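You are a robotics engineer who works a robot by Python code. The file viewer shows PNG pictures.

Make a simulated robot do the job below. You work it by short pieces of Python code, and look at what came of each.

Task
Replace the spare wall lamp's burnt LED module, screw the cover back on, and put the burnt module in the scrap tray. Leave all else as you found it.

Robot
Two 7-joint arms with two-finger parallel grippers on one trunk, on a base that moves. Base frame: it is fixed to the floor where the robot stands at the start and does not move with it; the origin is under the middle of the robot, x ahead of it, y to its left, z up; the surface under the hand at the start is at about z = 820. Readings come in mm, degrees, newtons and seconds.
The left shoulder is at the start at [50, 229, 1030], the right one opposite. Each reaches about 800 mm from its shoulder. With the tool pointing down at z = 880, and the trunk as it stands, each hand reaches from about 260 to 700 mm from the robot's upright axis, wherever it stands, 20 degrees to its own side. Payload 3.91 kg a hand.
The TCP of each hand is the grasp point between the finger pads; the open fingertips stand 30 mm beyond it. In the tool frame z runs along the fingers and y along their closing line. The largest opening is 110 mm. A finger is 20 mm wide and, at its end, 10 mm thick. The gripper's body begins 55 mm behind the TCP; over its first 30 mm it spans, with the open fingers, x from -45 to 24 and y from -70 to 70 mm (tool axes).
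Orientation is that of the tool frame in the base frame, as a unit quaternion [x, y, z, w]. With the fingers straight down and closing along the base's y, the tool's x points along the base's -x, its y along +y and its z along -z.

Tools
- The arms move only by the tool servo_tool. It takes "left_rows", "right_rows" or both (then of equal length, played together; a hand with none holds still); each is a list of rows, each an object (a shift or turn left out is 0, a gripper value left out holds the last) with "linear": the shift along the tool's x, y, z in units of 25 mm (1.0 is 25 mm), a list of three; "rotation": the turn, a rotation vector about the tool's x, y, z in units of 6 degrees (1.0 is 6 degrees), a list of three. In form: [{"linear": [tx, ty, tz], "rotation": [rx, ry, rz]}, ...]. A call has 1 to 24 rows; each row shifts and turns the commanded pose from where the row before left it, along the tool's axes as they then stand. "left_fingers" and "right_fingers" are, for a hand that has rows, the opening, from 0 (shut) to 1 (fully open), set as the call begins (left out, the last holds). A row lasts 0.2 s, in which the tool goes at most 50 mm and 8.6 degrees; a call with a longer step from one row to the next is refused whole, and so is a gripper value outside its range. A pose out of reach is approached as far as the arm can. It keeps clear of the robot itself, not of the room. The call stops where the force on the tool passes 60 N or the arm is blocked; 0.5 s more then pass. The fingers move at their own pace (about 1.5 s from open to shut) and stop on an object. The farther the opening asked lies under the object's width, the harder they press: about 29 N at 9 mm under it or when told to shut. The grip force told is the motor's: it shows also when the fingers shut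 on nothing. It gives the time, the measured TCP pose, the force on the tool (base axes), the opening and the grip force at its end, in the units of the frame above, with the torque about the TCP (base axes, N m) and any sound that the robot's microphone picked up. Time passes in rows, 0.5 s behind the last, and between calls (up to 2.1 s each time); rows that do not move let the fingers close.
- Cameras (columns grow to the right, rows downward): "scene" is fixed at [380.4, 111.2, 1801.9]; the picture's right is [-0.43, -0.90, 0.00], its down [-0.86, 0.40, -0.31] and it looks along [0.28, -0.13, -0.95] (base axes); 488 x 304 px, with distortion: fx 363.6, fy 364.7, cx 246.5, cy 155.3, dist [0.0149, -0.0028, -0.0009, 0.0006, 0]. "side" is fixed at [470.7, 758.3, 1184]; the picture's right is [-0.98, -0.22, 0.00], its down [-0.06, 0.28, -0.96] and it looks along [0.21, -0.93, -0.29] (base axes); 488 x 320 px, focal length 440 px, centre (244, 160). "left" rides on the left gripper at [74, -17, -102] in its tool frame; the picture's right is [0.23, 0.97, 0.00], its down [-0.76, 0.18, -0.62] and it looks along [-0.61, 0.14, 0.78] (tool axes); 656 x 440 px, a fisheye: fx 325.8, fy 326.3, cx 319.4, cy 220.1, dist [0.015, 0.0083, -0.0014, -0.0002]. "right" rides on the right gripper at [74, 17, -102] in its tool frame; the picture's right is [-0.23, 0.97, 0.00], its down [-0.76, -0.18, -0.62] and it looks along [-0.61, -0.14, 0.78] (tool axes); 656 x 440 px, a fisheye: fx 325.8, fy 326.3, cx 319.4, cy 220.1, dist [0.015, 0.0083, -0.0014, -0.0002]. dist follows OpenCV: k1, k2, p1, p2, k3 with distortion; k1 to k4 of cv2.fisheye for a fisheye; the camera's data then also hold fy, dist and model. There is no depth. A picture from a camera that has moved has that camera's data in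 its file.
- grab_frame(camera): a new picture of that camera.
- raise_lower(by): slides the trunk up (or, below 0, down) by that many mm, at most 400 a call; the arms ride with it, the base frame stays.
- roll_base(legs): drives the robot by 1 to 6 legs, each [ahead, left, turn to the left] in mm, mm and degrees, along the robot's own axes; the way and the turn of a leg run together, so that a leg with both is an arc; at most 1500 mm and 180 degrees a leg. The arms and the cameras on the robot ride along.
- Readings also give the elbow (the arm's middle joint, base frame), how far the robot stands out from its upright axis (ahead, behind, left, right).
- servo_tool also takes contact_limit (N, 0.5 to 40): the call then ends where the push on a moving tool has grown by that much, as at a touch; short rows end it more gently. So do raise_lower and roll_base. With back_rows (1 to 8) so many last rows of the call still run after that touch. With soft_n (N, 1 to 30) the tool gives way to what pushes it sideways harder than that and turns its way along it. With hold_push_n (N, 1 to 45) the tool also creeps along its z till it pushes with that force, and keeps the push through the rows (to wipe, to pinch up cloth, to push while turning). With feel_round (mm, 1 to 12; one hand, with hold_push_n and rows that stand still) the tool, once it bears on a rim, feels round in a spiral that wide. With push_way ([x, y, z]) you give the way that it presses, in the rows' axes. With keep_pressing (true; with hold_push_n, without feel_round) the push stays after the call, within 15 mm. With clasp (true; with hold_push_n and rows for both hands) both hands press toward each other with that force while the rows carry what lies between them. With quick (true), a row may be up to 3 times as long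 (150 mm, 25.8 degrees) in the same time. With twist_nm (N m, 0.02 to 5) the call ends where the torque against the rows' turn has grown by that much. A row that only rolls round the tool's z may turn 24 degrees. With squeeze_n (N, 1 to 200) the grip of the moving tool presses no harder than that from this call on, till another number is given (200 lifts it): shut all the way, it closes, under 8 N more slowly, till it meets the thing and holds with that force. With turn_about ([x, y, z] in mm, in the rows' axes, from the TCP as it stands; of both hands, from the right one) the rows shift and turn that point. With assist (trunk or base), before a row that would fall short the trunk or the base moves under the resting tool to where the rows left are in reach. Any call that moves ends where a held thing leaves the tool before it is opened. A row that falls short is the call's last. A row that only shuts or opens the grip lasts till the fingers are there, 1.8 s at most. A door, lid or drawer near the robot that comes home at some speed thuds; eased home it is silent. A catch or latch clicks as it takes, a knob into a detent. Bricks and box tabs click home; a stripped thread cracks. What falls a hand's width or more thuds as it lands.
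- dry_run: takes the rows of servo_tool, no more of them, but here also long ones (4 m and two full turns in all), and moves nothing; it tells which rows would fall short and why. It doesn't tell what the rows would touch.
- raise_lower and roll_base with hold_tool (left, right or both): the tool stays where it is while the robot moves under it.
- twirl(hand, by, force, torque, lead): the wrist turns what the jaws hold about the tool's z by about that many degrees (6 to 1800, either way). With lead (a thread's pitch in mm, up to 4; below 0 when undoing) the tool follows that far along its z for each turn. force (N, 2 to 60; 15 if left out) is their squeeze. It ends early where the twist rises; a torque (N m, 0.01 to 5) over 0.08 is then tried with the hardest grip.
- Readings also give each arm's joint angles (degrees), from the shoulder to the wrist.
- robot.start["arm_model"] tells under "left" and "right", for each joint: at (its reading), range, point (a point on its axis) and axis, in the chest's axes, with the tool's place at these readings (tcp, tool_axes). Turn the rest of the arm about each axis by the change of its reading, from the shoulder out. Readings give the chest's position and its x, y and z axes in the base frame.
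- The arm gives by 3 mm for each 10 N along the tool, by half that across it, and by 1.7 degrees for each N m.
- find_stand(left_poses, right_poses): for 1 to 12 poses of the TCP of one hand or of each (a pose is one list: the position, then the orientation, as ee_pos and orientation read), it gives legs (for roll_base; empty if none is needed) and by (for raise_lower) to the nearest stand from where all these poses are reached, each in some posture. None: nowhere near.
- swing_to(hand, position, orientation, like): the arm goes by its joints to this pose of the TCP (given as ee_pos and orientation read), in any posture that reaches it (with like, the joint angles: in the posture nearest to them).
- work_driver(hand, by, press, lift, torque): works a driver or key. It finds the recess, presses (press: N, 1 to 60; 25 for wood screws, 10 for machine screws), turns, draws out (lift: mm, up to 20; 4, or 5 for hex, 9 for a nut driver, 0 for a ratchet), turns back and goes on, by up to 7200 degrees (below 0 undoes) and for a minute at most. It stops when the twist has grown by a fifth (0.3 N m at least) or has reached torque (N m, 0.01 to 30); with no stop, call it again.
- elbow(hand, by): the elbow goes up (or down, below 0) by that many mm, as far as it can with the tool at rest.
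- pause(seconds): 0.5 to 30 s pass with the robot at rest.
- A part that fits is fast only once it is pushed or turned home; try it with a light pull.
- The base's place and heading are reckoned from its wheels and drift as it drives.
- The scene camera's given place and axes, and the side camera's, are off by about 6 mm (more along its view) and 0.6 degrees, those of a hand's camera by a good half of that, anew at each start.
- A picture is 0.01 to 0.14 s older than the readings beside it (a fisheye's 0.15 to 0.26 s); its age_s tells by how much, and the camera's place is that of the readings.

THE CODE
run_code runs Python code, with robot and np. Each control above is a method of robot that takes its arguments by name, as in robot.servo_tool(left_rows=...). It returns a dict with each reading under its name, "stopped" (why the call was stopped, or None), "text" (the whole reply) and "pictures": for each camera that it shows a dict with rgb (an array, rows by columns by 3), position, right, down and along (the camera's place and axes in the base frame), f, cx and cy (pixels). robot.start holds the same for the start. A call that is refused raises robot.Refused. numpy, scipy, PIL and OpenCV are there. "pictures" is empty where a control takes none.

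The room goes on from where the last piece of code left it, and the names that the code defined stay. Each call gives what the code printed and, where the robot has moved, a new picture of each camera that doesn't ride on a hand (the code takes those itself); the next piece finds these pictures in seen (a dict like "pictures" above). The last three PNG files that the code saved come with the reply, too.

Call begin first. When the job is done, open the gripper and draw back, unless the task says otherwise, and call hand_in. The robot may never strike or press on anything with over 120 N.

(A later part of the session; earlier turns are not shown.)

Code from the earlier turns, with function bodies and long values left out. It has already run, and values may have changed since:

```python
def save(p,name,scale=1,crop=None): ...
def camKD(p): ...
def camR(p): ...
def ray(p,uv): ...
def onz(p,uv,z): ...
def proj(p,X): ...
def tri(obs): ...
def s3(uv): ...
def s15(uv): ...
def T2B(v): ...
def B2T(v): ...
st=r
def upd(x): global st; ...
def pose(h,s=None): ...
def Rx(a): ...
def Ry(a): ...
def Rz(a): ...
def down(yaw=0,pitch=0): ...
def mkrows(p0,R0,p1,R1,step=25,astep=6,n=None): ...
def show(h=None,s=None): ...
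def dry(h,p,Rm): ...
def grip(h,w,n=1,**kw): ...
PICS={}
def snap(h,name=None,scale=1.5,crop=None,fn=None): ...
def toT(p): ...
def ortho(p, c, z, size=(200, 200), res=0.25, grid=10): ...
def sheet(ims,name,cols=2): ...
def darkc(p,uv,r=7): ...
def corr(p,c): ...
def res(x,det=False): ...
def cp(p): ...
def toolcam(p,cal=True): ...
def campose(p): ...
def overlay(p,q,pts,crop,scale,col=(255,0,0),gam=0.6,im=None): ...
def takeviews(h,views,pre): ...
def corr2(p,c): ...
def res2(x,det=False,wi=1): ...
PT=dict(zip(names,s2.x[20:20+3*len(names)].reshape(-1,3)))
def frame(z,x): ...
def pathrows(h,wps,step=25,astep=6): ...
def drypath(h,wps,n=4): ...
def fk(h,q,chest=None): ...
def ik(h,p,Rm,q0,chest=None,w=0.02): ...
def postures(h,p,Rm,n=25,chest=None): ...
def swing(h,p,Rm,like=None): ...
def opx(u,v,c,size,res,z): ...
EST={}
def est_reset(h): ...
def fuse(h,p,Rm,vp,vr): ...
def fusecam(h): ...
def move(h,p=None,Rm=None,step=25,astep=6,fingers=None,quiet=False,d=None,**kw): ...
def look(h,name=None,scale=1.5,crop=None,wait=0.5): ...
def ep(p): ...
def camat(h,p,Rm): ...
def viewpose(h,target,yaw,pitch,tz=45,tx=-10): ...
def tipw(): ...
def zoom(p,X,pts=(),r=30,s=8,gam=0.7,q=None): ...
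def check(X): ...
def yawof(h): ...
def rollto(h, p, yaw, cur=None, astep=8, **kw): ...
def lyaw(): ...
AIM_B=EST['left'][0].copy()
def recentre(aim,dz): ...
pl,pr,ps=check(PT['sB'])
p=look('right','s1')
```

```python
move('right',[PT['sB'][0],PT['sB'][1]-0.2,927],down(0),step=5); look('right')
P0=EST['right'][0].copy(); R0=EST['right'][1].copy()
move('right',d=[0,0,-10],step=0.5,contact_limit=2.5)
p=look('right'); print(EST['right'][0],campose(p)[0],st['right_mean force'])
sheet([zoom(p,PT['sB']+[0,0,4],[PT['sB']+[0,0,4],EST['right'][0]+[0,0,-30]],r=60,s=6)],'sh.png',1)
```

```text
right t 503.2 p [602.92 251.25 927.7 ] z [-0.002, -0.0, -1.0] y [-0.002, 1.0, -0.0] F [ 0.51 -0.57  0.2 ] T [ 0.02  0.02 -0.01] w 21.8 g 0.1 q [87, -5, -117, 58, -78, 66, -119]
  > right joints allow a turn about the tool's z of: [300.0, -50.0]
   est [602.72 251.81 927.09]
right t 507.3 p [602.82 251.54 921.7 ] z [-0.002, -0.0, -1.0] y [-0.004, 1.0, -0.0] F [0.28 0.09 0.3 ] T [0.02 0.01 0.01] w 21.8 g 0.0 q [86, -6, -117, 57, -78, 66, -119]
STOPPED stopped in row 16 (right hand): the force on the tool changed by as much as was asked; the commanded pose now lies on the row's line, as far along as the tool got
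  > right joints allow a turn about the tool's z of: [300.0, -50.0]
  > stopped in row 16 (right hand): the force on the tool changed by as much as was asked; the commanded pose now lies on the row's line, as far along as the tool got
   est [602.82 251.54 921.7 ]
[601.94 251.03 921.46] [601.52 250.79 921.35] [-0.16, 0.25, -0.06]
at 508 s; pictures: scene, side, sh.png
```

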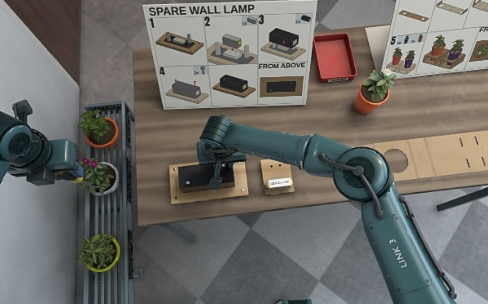

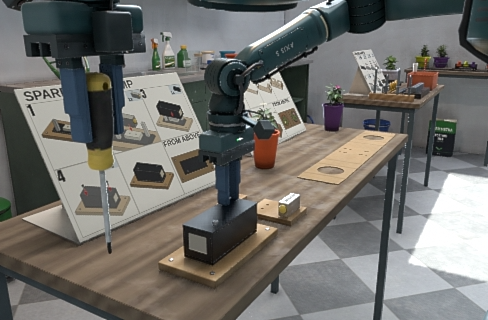

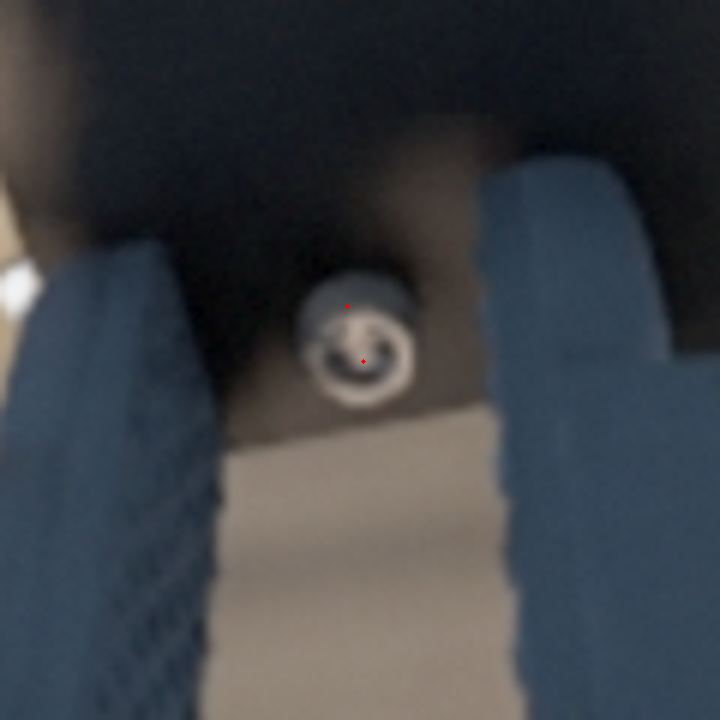

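```python
move('right',d=[0.1,0.7,1.5],step=1)
upd(robot.twirl(hand='right',by=-360,force=15,lead=-0.8)); show('right'); est_reset('right')
p=look('right'); print(EST['right'][0])
sheet([zoom(p,PT['sB']+[0,0,4],[PT['sB']+[0,0,4],EST['right'][0]+[0,0,-30]],r=60,s=6)],'sh.png',1)
```

```text
right t 508.5 p [601.84 251.32 923.6 ] z [-0.002, -0.0, -1.0] y [-0.004, 1.0, -0.0] F [ 0.06 -0.19 -0.1 ] T [-0.01  0.02 -0.02] w 21.8 g 0.0 q [86, -6, -117, 57, -78, 66, -119]
  > right joints allow a turn about the tool's z of: [300.0, -50.0]
   est [601.99 251.63 923.12]
right t 536.2 p [601.05 251.48 925.1 ] z [-0.002, 0.002, -1.0] y [-0.012, 1.0, 0.002] F [-0.98 -0.22 -0.5 ] T [ 0.03 -0.   -0.01] w 15.1 g 0.1 q [82, -4, -109, 58, -86, 70, -118]
  > left_mean force: [-0.11, 0.11, -0.7]
  > right_mean force: [0.18, 0.28, -0.03]
  > fingers rolled: -360.0
  > strokes: 3
[601.54 251.47 923.55]
at 537 s; pictures: scene, side, sh.png
```

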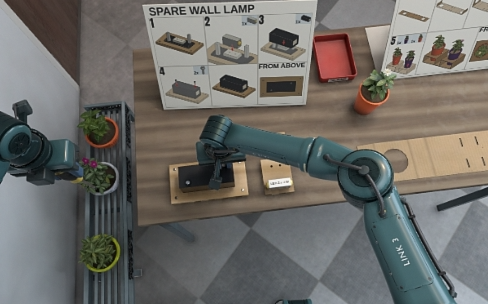

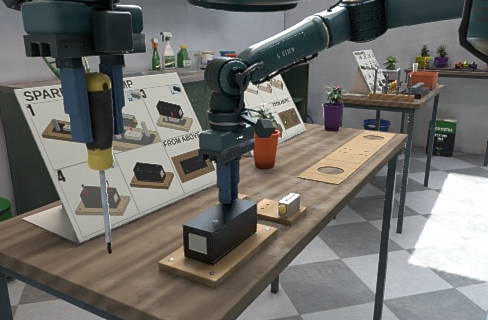

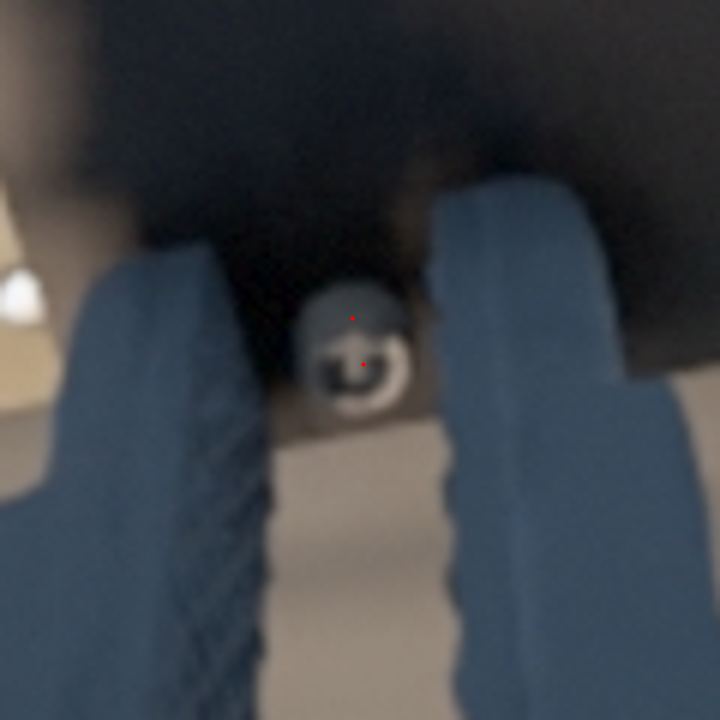

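```python
upd(robot.twirl(hand='right',by=-1800,force=15,lead=-0.8)); show('right'); est_reset('right')
p=look('right'); print(EST['right'][0])
ps=snap('side')
sheet([zoom(p,PT['sB']+[0,0,6],[PT['sB']+[0,0,4],EST['right'][0]+[0,0,-30]],r=60,s=6),zoom(ps,PT['sB'],r=30,s=12,q=ps)],'sh.png',2)
```

```text
right t 551.4 p [602.31 252.43 929.1 ] z [-0.003, 0.001, -1.0] y [-0.51, 0.86, 0.002] F [-0.41  0.6  -0.6 ] T [0.02 0.03 0.03] w 8.0 g 21.4 q [82, -3, -106, 58, -89, 72, -148]
STOPPED it has come off its thread and is still held
  > fingers rolled: -210.0
  > strokes: 2
  > stopped: it has come off its thread and is still held
[602.97 252.03 928.11]
at 552 s; pictures: scene, side, sh.png
```

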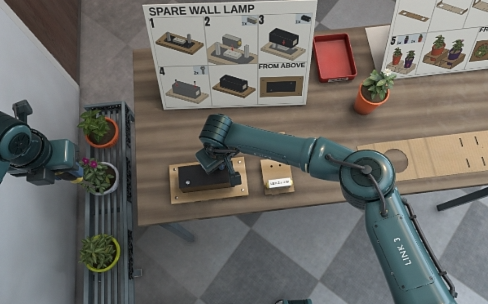

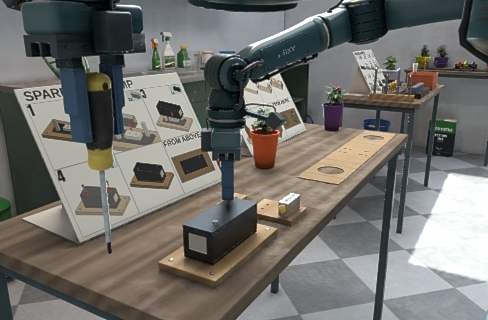

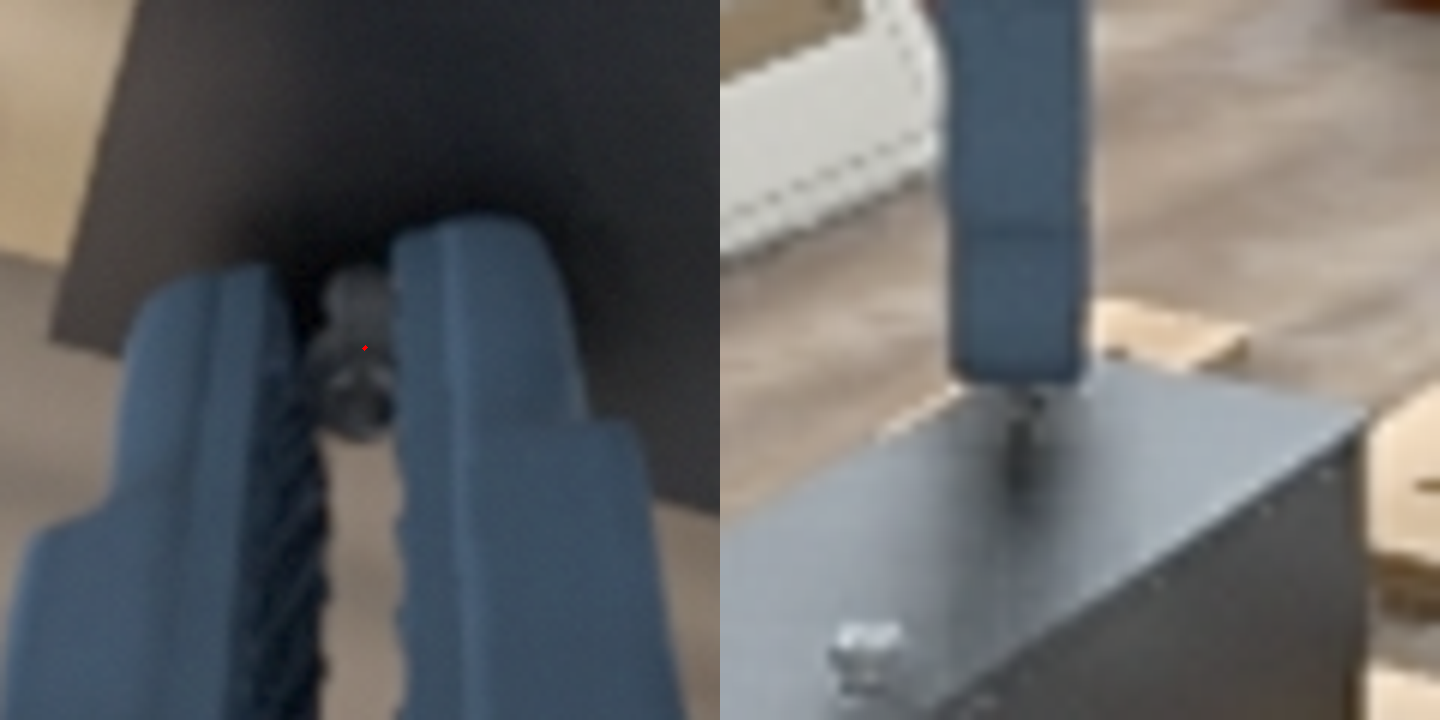

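```python
move('right',d=[0,0,8],step=2,quiet=True)
move('right',d=[0,0,12],step=5,quiet=True)
move('right',[602.7,252,950],down(0),step=5,astep=5)
p=look('right','sb_held'); ps=snap('side')
tip=EST['right'][0]+[0,0,-30]
sheet([zoom(p,tip,[tip,tip+[0,0,-5],[602.7,252.1,891.5]],r=50,s=7,gam=0.5),zoom(ps,tip,r=29,s=12,q=ps)],'sh.png',2)
```

```text
right t 555.8 p [601.52 252.27 950.2 ] z [-0.0, 0.002, -1.0] y [-0.004, 1.0, 0.002] F [ 0.16 -0.47 -0.2 ] T [ 0.03  0.02 -0.02] w 8.0 g 20.9 q [84, -2, -106, 61, -88, 74, -117]
  > right joints allow a turn about the tool's z of: [290.0, -50.0]
   est [602.48 252.05 950.04]
at 556 s; pictures: scene, side, sb_held.png, sh.png
```

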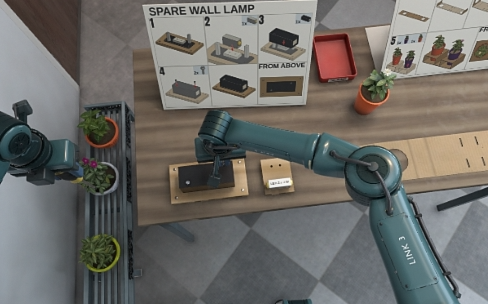

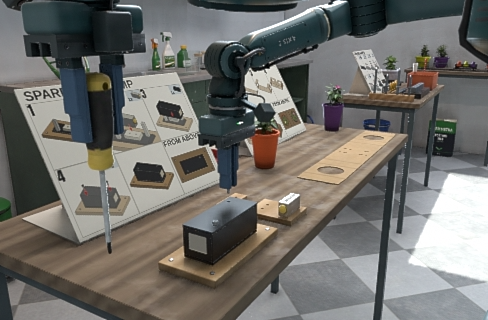

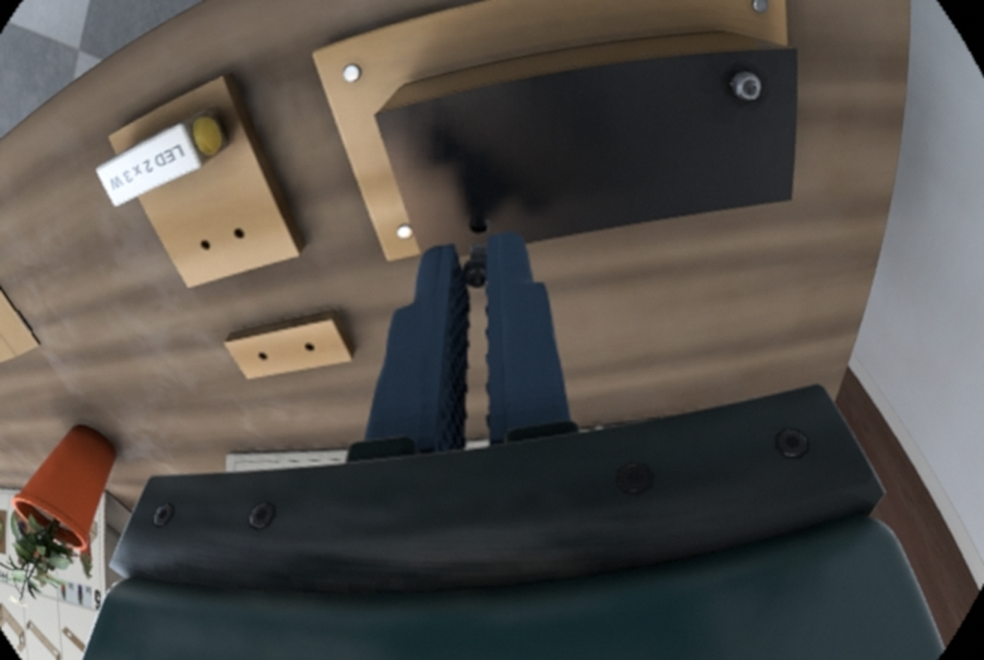

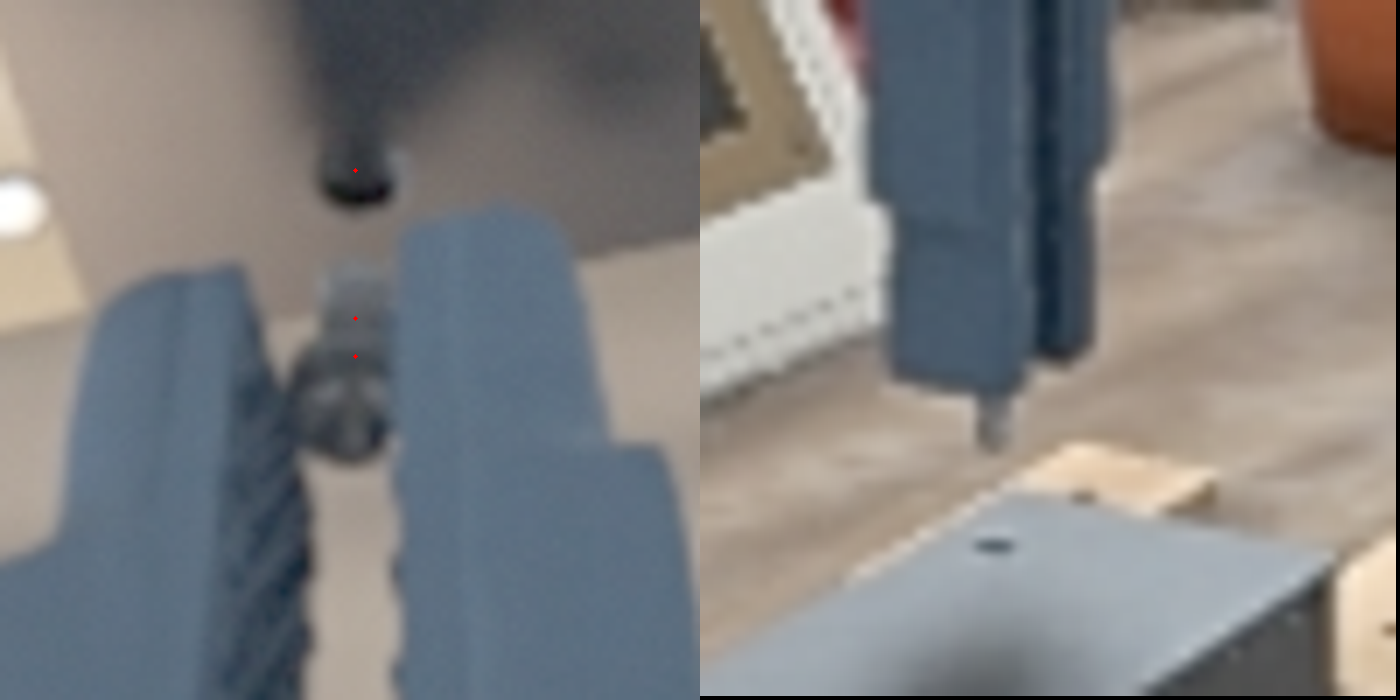

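```python
upd(robot.raise_lower(by=-60,hold_tool='both')); est_reset('left'); est_reset('right'); look('right')
move('right',[660,140,950],down(0),step=15,quiet=True); look('right')
move('right',[685.7,117,885],down(0),step=10,quiet=True); p=look('right','sb1')
move('right',[685.7,117,876],down(0),step=5,quiet=True); look('right')
E0=[x.copy() if hasattr(x,'copy') else x for x in EST['right']]
move('right',d=[0,0,-12],step=0.5,contact_limit=1.5)
p=look('right','sb2'); print(EST['right'][0],campose(p)[0],st['right_mean force'])
tip=EST['right'][0]+[0,0,-40]
sheet([zoom(p,tip,[tip,PT['b1'],PT['b2']],r=70,s=6,gam=0.5)],'sh.png',1)
```

```text
right t 567.5 p [686.82 114.34 872.5 ] z [-0.004, 0.001, -1.0] y [0.004, 1.0, 0.001] F [-0.54  0.03  0.  ] T [0.03 0.02 0.  ] w 8.0 g 21.7 q [82, 8, -104, 48, -86, 73, -140]
STOPPED stopped in row 11 (right hand): the force on the tool changed by as much as was asked; the commanded pose now lies on the row's line, as far along as the tool got
  > right joints allow a turn about the tool's z of: [310.0, -30.0]
  > stopped in row 11 (right hand): the force on the tool changed by as much as was asked; the commanded pose now lies on the row's line, as far along as the tool got
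   est [686.82 114.34 872.5 ]
[687.06 115.4  871.47] [687.17 115.9  870.98] [0.48, -0.04, 0.15]
at 568 s; pictures: scene, side, sb1.png, sb2.png, sh.png
```

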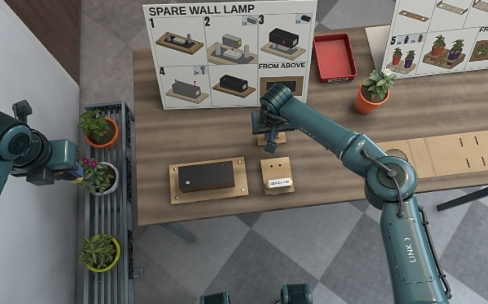

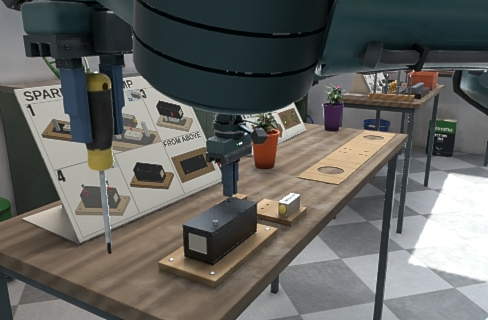

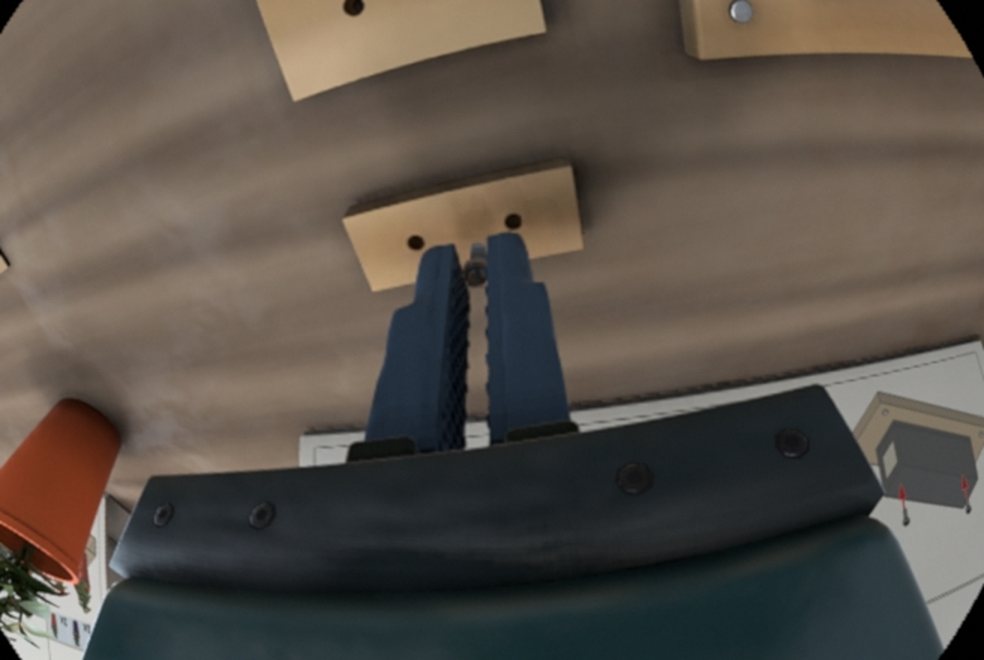

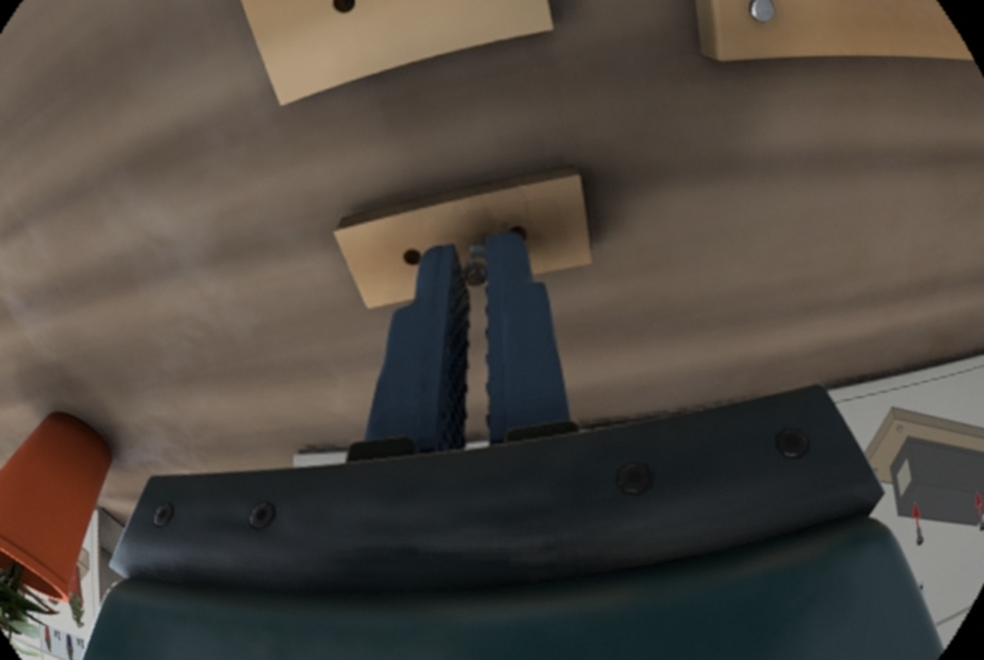

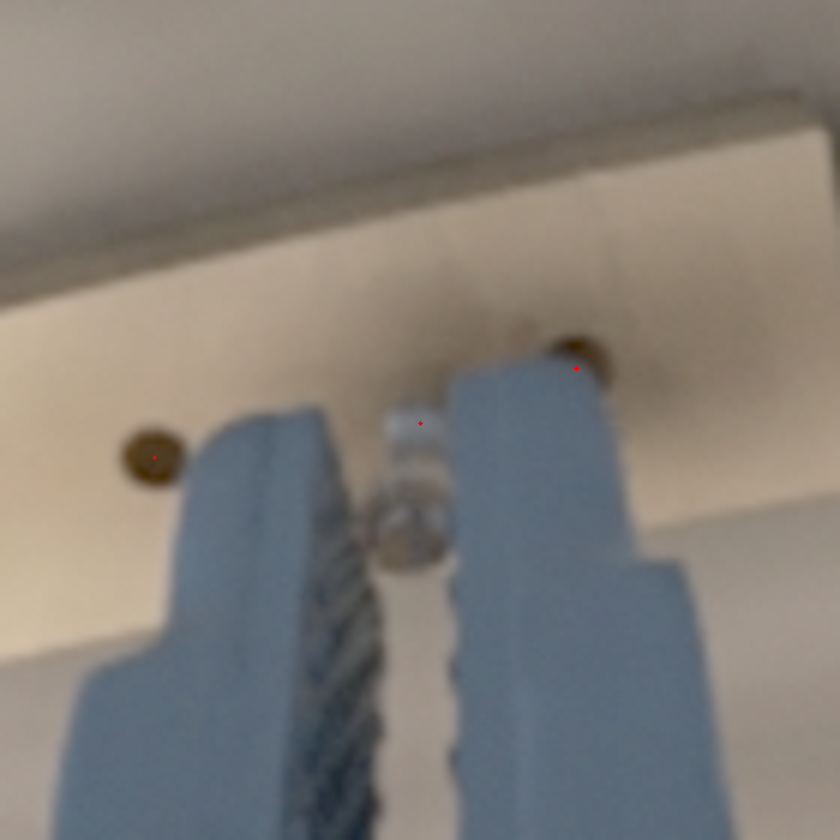

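```python
def relfix(p,ref,r=7):
    # offset of a dark hole, as seen, from where the filtered pose predicts it
    q=ep(p); uv=darkc(p,proj(q,ref),r); return onz(q,uv,ref[2])-ref
def shift_est(h,d): EST[h][0]=EST[h][0]+np.array(d,float)
move('right',d=[0,0,3],step=1.5,quiet=True); look('right')
move('right',[684.3,128.5,873.5],down(0),step=3,quiet=True)
p=look('right'); e=relfix(p,PT['b2'],9); print('e',e,EST['right'][0])
tip=EST['right'][0]+EST['right'][1]@[-1.3,-0.2,41.2]
sheet([zoom(p,tip,[tip,PT['b1'],PT['b2']],r=80,s=6,gam=0.5)],'sh.png',1)
```

```text
e [-0.1  -0.43  0.  ] [683.91 129.07 873.69]
at 571 s; pictures: scene, side, sh.png
```

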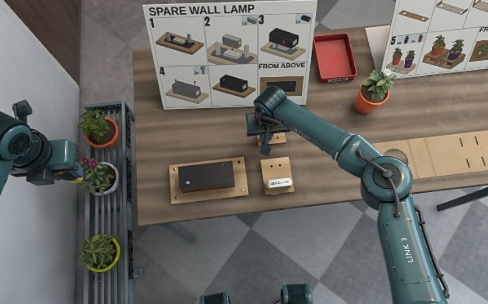

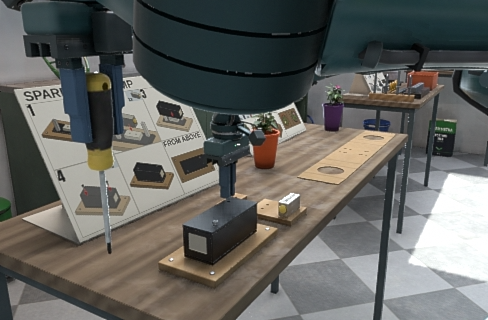

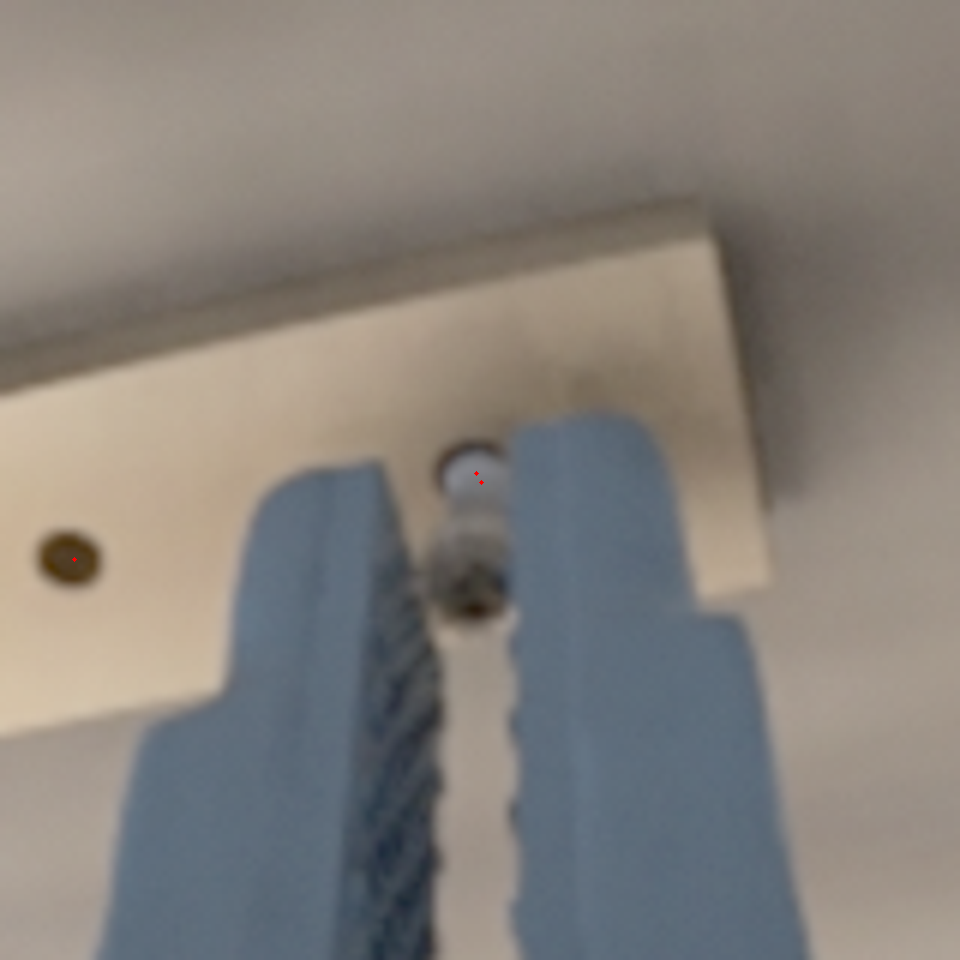

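```python
move('right',d=[1.0,-0.5,-1.2],step=1,quiet=True)
p=look('right'); e=relfix(p,PT['b2'],9); print('e',e,EST['right'][0])
tip=EST['right'][0]+EST['right'][1]@[-0.7,-0.5,41.2]
ims=[zoom(p,tip,[tip,PT['b1']+e],r=30,s=12,gam=0.5)]
move('right',d=[0,0,-6],step=0.5,contact_limit=2)
p=look('right'); print(EST['right'][0],st['right_mean force'])
ims.append(zoom(p,tip,[],r=30,s=12,gam=0.5))
sheet(ims,'sh.png',2)
```

```text
e [0.26 0.4  0.  ] [684.58 128.54 872.68]
right t 575.1 p [685.18 126.86 869.2 ] z [0.006, -0.001, -1.0] y [-0.008, 1.0, -0.001] F [-0.35 -0.54 -0.5 ] T [ 0.04 -0.01  0.  ] w 8.0 g 21.7 q [81, 7, -104, 47, -86, 72, -139]
  > right joints allow a turn about the tool's z of: [310.0, -30.0]
   est [684.64 128.38 866.93]
[684.6  128.33 867.02] [0.03, -0.18, 0.07]
at 576 s; pictures: scene, side, sh.png
```

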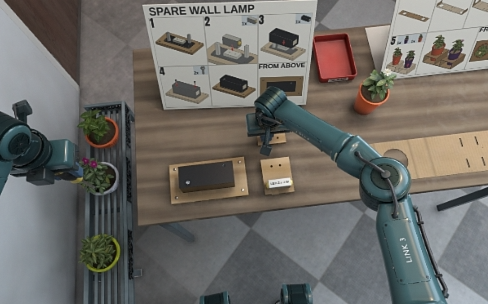

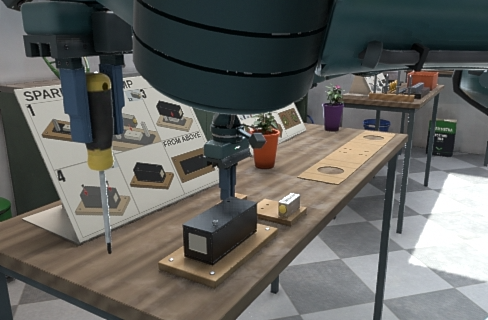

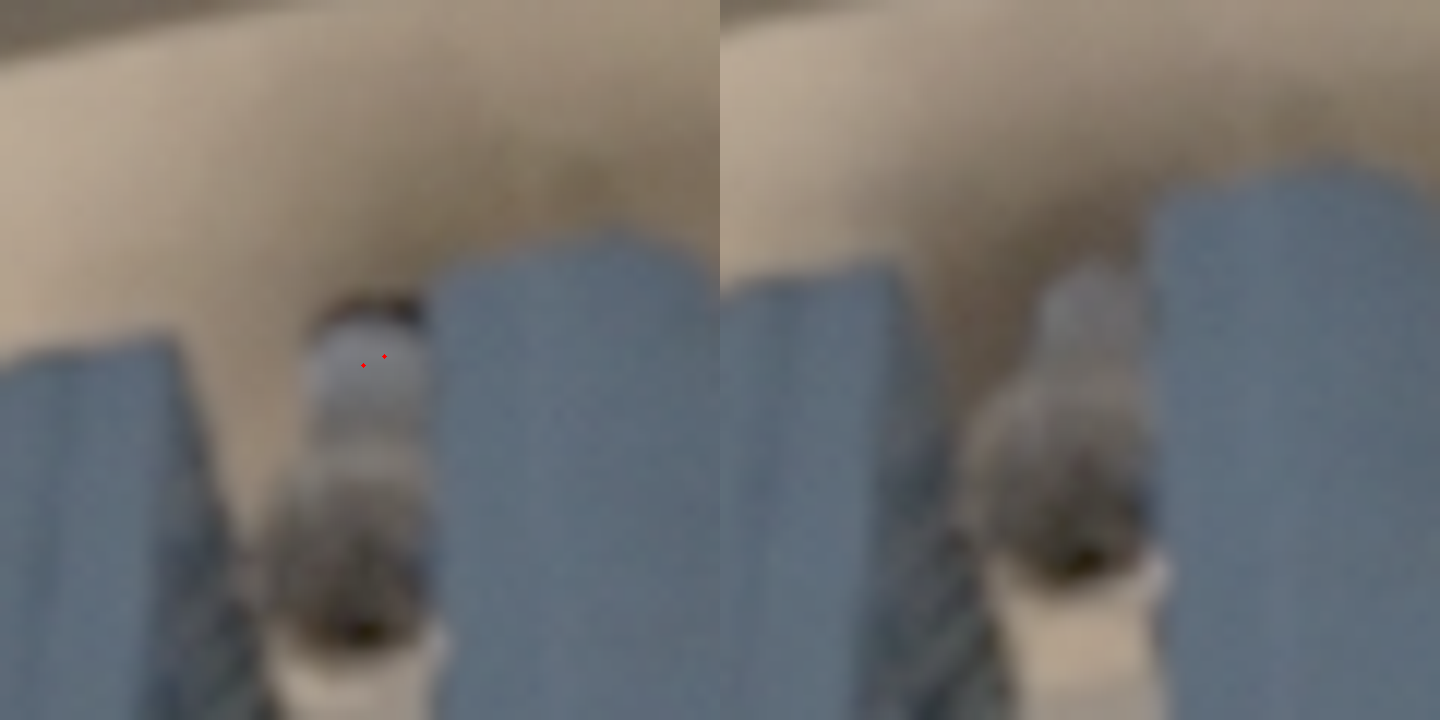

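```python
move('right',d=[0,0,-8],step=0.5,contact_limit=2)
p=look('right'); print(EST['right'][0],st['right_mean force'])
PARK_B=EST['right'][0].copy()
grip('right',16,n=3)
p=look('right')
move('right',d=[0,0,15],step=3,quiet=True)
p2=look('right')
sheet([zoom(p,PT['b1']+[0,0,4],[],r=40,s=8,gam=0.6),zoom(p2,PT['b1']+[0,0,4],[PT['b1']],r=40,s=8,gam=0.6)],'sh.png',2)
```

```text
right t 578.9 p [685.03 127.97 863.2 ] z [0.006, -0.001, -1.0] y [-0.008, 1.0, -0.001] F [ 0.32 -0.63 -0.6 ] T [ 0.   -0.01  0.02] w 8.0 g 21.4 q [80, 6, -104, 46, -87, 72, -139]
STOPPED stopped in row 14 (right hand): the force on the tool changed by as much as was asked; the commanded pose now lies on the row's line, as far along as the tool got
  > right joints allow a turn about the tool's z of: [310.0, -30.0]
  > stopped in row 14 (right hand): the force on the tool changed by as much as was asked; the commanded pose now lies on the row's line, as far along as the tool got
   est [685.03 127.97 863.2 ]
[684.2  127.87 862.41] [0.06, 0.1, 0.57]
right t 580.4 p [685.06 128.19 863.1 ] z [0.006, -0.001, -1.0] y [-0.008, 1.0, -0.001] F [ 0.92 -0.22  0.6 ] T [-0.01 -0.01 -0.01] w 15.8 g 0.1 q [80, 6, -104, 46, -87, 72, -139]
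  > left_mean force: [0.2, 0.19, -0.81]
  > right_mean force: [0.15, 0.02, -0.17]
  > right joints allow a turn about the tool's z of: [310.0, -30.0]
at 583 s; pictures: scene, side, sh.png
```

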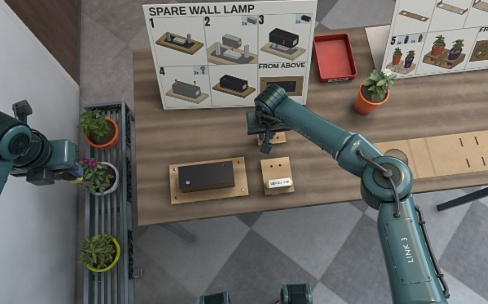

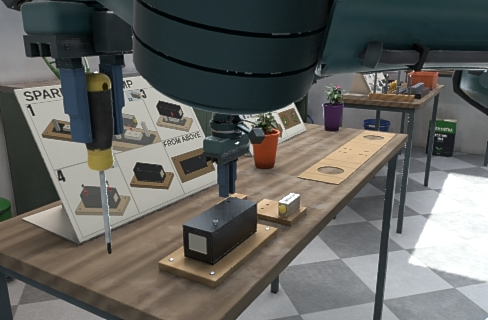

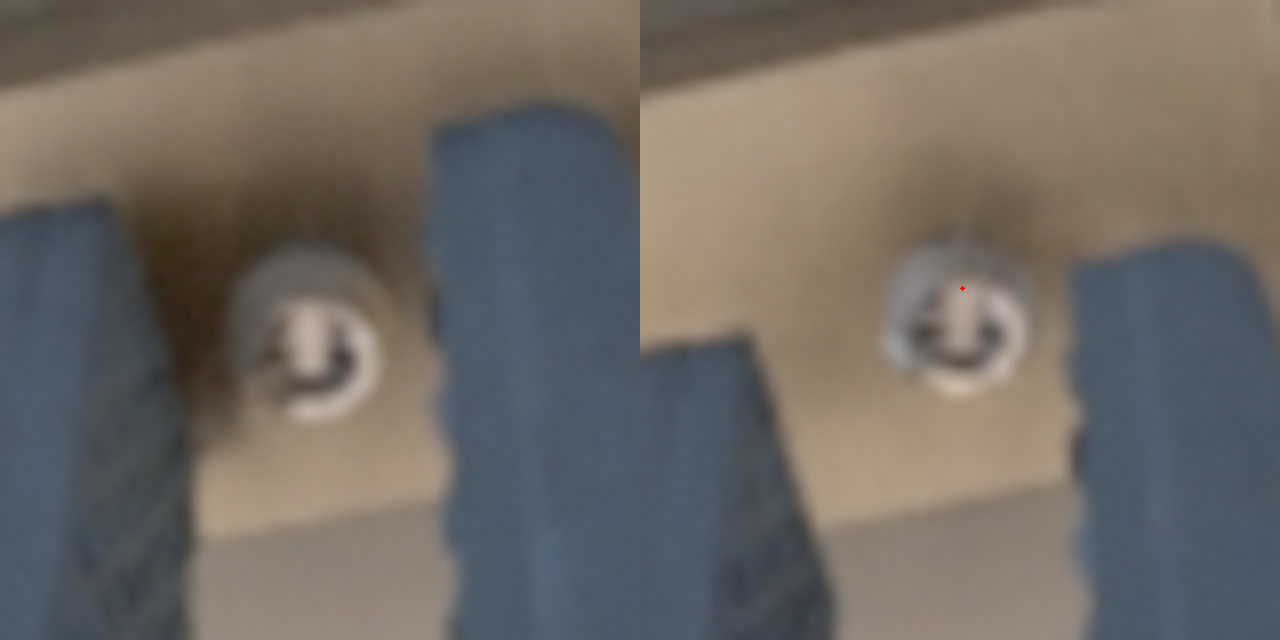

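```python
move('right',d=[0,0,70],step=15,quiet=True,fingers=22/110)
move('right',[PT['sA'][0],PT['sA'][1],950],down(0),step=20,quiet=True); look('right')
move('right',[PT['sA'][0],PT['sA'][1],935],down(0),step=5,quiet=True); look('right')
move('right',[PT['sA'][0],PT['sA'][1]-0.2,927],down(0),step=3); p=look('right')
move('right',d=[0,0,-10],step=0.5,contact_limit=2.5)
p2=look('right'); print(EST['right'][0])
sheet([zoom(x,PT['sA']+[0,0,4],[PT['sA']+[0,0,4],x['est'][0]*[1,1,0]+[0,0,898.7]],r=40,s=8) for x in (p,p2)],'sh.png',2)
```

```text
right t 590.0 p [568.22 347.63 928.2 ] z [0.004, -0.001, -1.0] y [0.002, 1.0, -0.001] F [0.19 0.06 0.1 ] T [-0.01 -0.    0.01] w 21.9 g 0.1 q [86, -18, -102, 50, -86, 79, -112]
  > right joints allow a turn about the tool's z of: [290.0, -60.0]
   est [566.17 347.28 927.17]
right t 594.0 p [567.49 347.92 921.5 ] z [0.004, -0.001, -1.0] y [0.002, 1.0, -0.001] F [ 0.28 -0.22  0.1 ] T [-0.01 -0.01 -0.04] w 21.9 g 0.2 q [85, -18, -102, 50, -87, 79, -112]
STOPPED stopped in row 15 (right hand): the force on the tool changed by as much as was asked; the commanded pose now lies on the row's line, as far along as the tool got
  > right joints allow a turn about the tool's z of: [280.0, -60.0]
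  > stopped in row 15 (right hand): the force on the tool changed by as much as was asked; the commanded pose now lies on the row's line, as far along as the tool got
   est [567.49 347.92 921.5 ]
[567.08 348.68 920.43]
at 595 s; pictures: scene, side, sh.png
```

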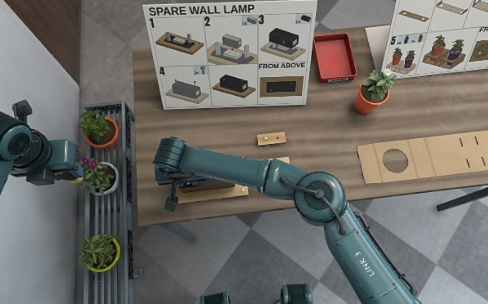

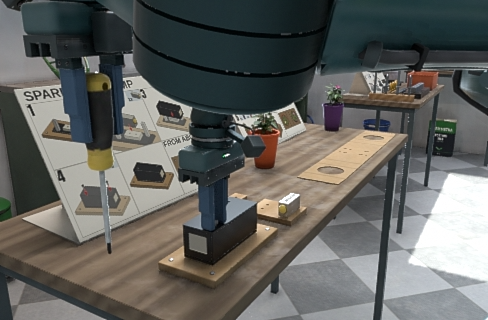

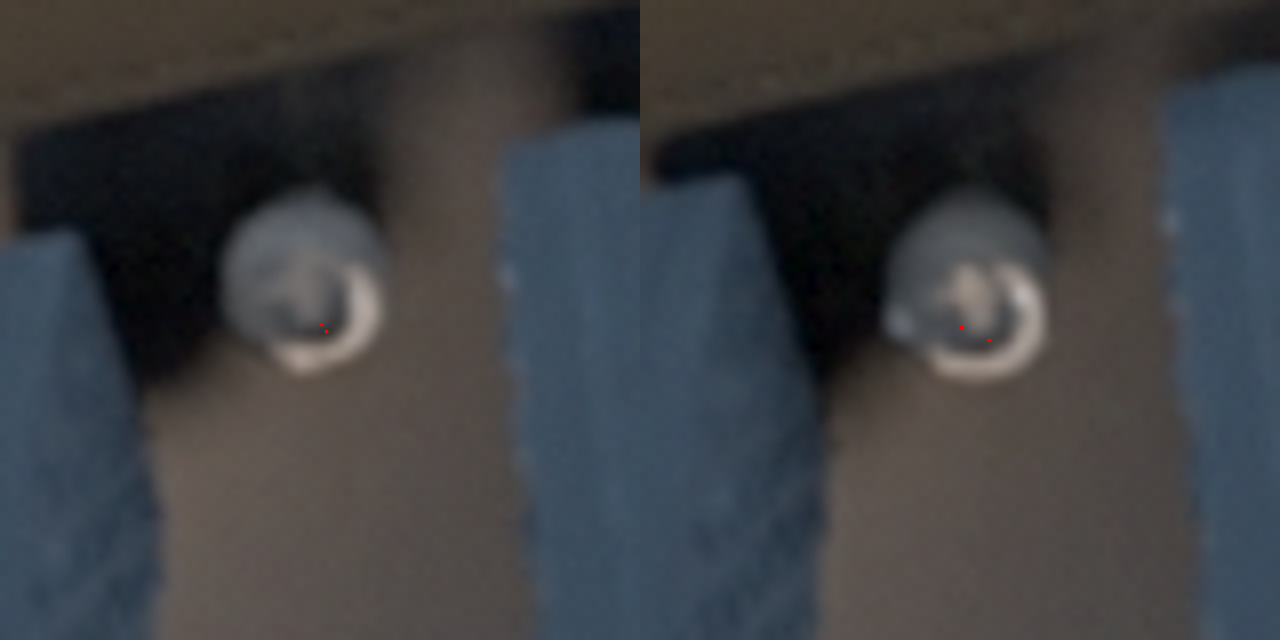

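```python
move('right',d=[-1.6,-0.6,1.5],step=1,quiet=True); p=look('right')
upd(robot.twirl(hand='right',by=-1800,force=15,lead=-0.8)); show('right'); est_reset('right')
p2=look('right'); print(EST['right'][0])
sheet([zoom(x,PT['sA']+[0,0,4],[PT['sA']+[0,0,4],x['est'][0]*[1,1,0]+[0,0,898.7]],r=40,s=8) for x in (p,p2)],'sh.png',2)
```

```text
right t 610.7 p [565.34 347.41 928.7 ] z [0.004, 0.005, -1.0] y [-0.648, 0.761, 0.001] F [1.08 0.25 0.2 ] T [-0.02  0.    0.01] w 7.8 g 21.5 q [85, -17, -101, 52, -88, 80, -152]
STOPPED it has come off its thread and is still held
  > fingers rolled: -220.0
  > strokes: 2
  > stopped: it has come off its thread and is still held
[564.79 348.53 928.33]
at 611 s; pictures: scene, side, sh.png
```

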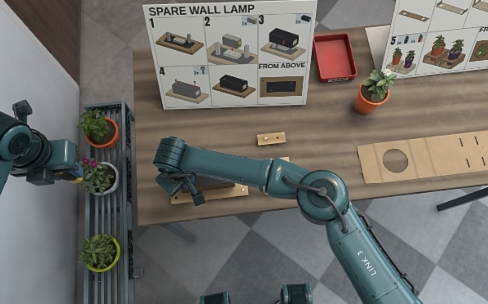

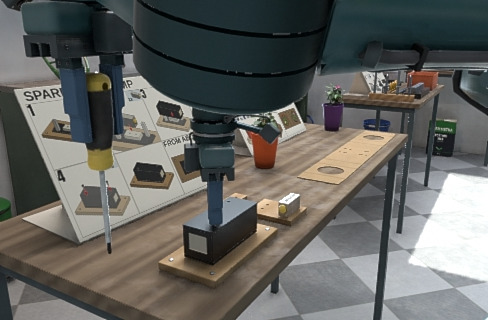

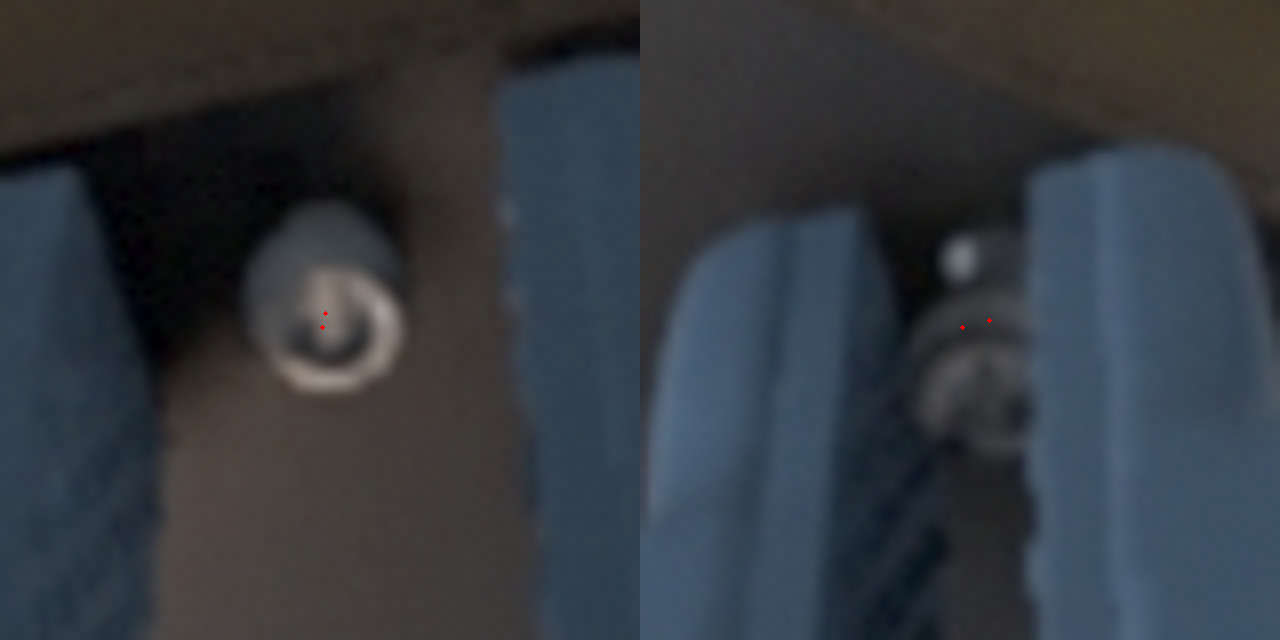

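```python
move('right',d=[0,0,8],step=2,quiet=True)
move('right',d=[0,0,12],step=5,quiet=True)
move('right',[565.5,347.5,950],down(0),step=5,astep=5)
p0=look('right','sa_held')
move('right',[670,100,950],down(0),step=20,quiet=True); look('right')
move('right',[684.8,93.7,890],down(0),step=10,quiet=True); p1=look('right'); print(relfix(p1,PT['b2'],9),relfix(p1,PT['h2'],9))
move('right',[684.8,93.7,878],down(0),step=5,quiet=True); look('right')
move('right',[684.8,93.7,874.5],down(0),step=2,quiet=True,contact_limit=2); p=look('right'); print(EST['right'][0])
def tz(p,off,extra=(),r=30,s=12,gam=0.5):
    t=p['est'][0]+p['est'][1]@np.array(off,float); return zoom(p,t,[t]+list(extra),r=r,s=s,gam=gam)
sheet([tz(p0,[-0.7,-0.5,41.2]),tz(PICS['sb_held'],[-0.7,-0.5,41.2]),tz(p1,[-0.7,-0.5,41.2],[PT['b2']]),tz(p,[-0.7,-0.5,41.2],[PT['b2']])],'sh.png',2)
```

```text
right t 615.4 p [564.3  345.17 949.8 ] z [-0.004, -0.001, -1.0] y [0.002, 1.0, -0.001] F [-0.35  0.1   0.6 ] T [-0.01  0.02 -0.02] w 7.8 g 21.4 q [88, -16, -100, 53, -86, 81, -111]
  > right joints allow a turn about the tool's z of: [280.0, -60.0]
   est [565.28 347.07 949.96]
[0.41 0.22 0.  ] [214.88 -61.52   0.  ]
[684.65  93.62 874.45]
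at 625 s; pictures: scene, side, sa_held.png, sh.png
```

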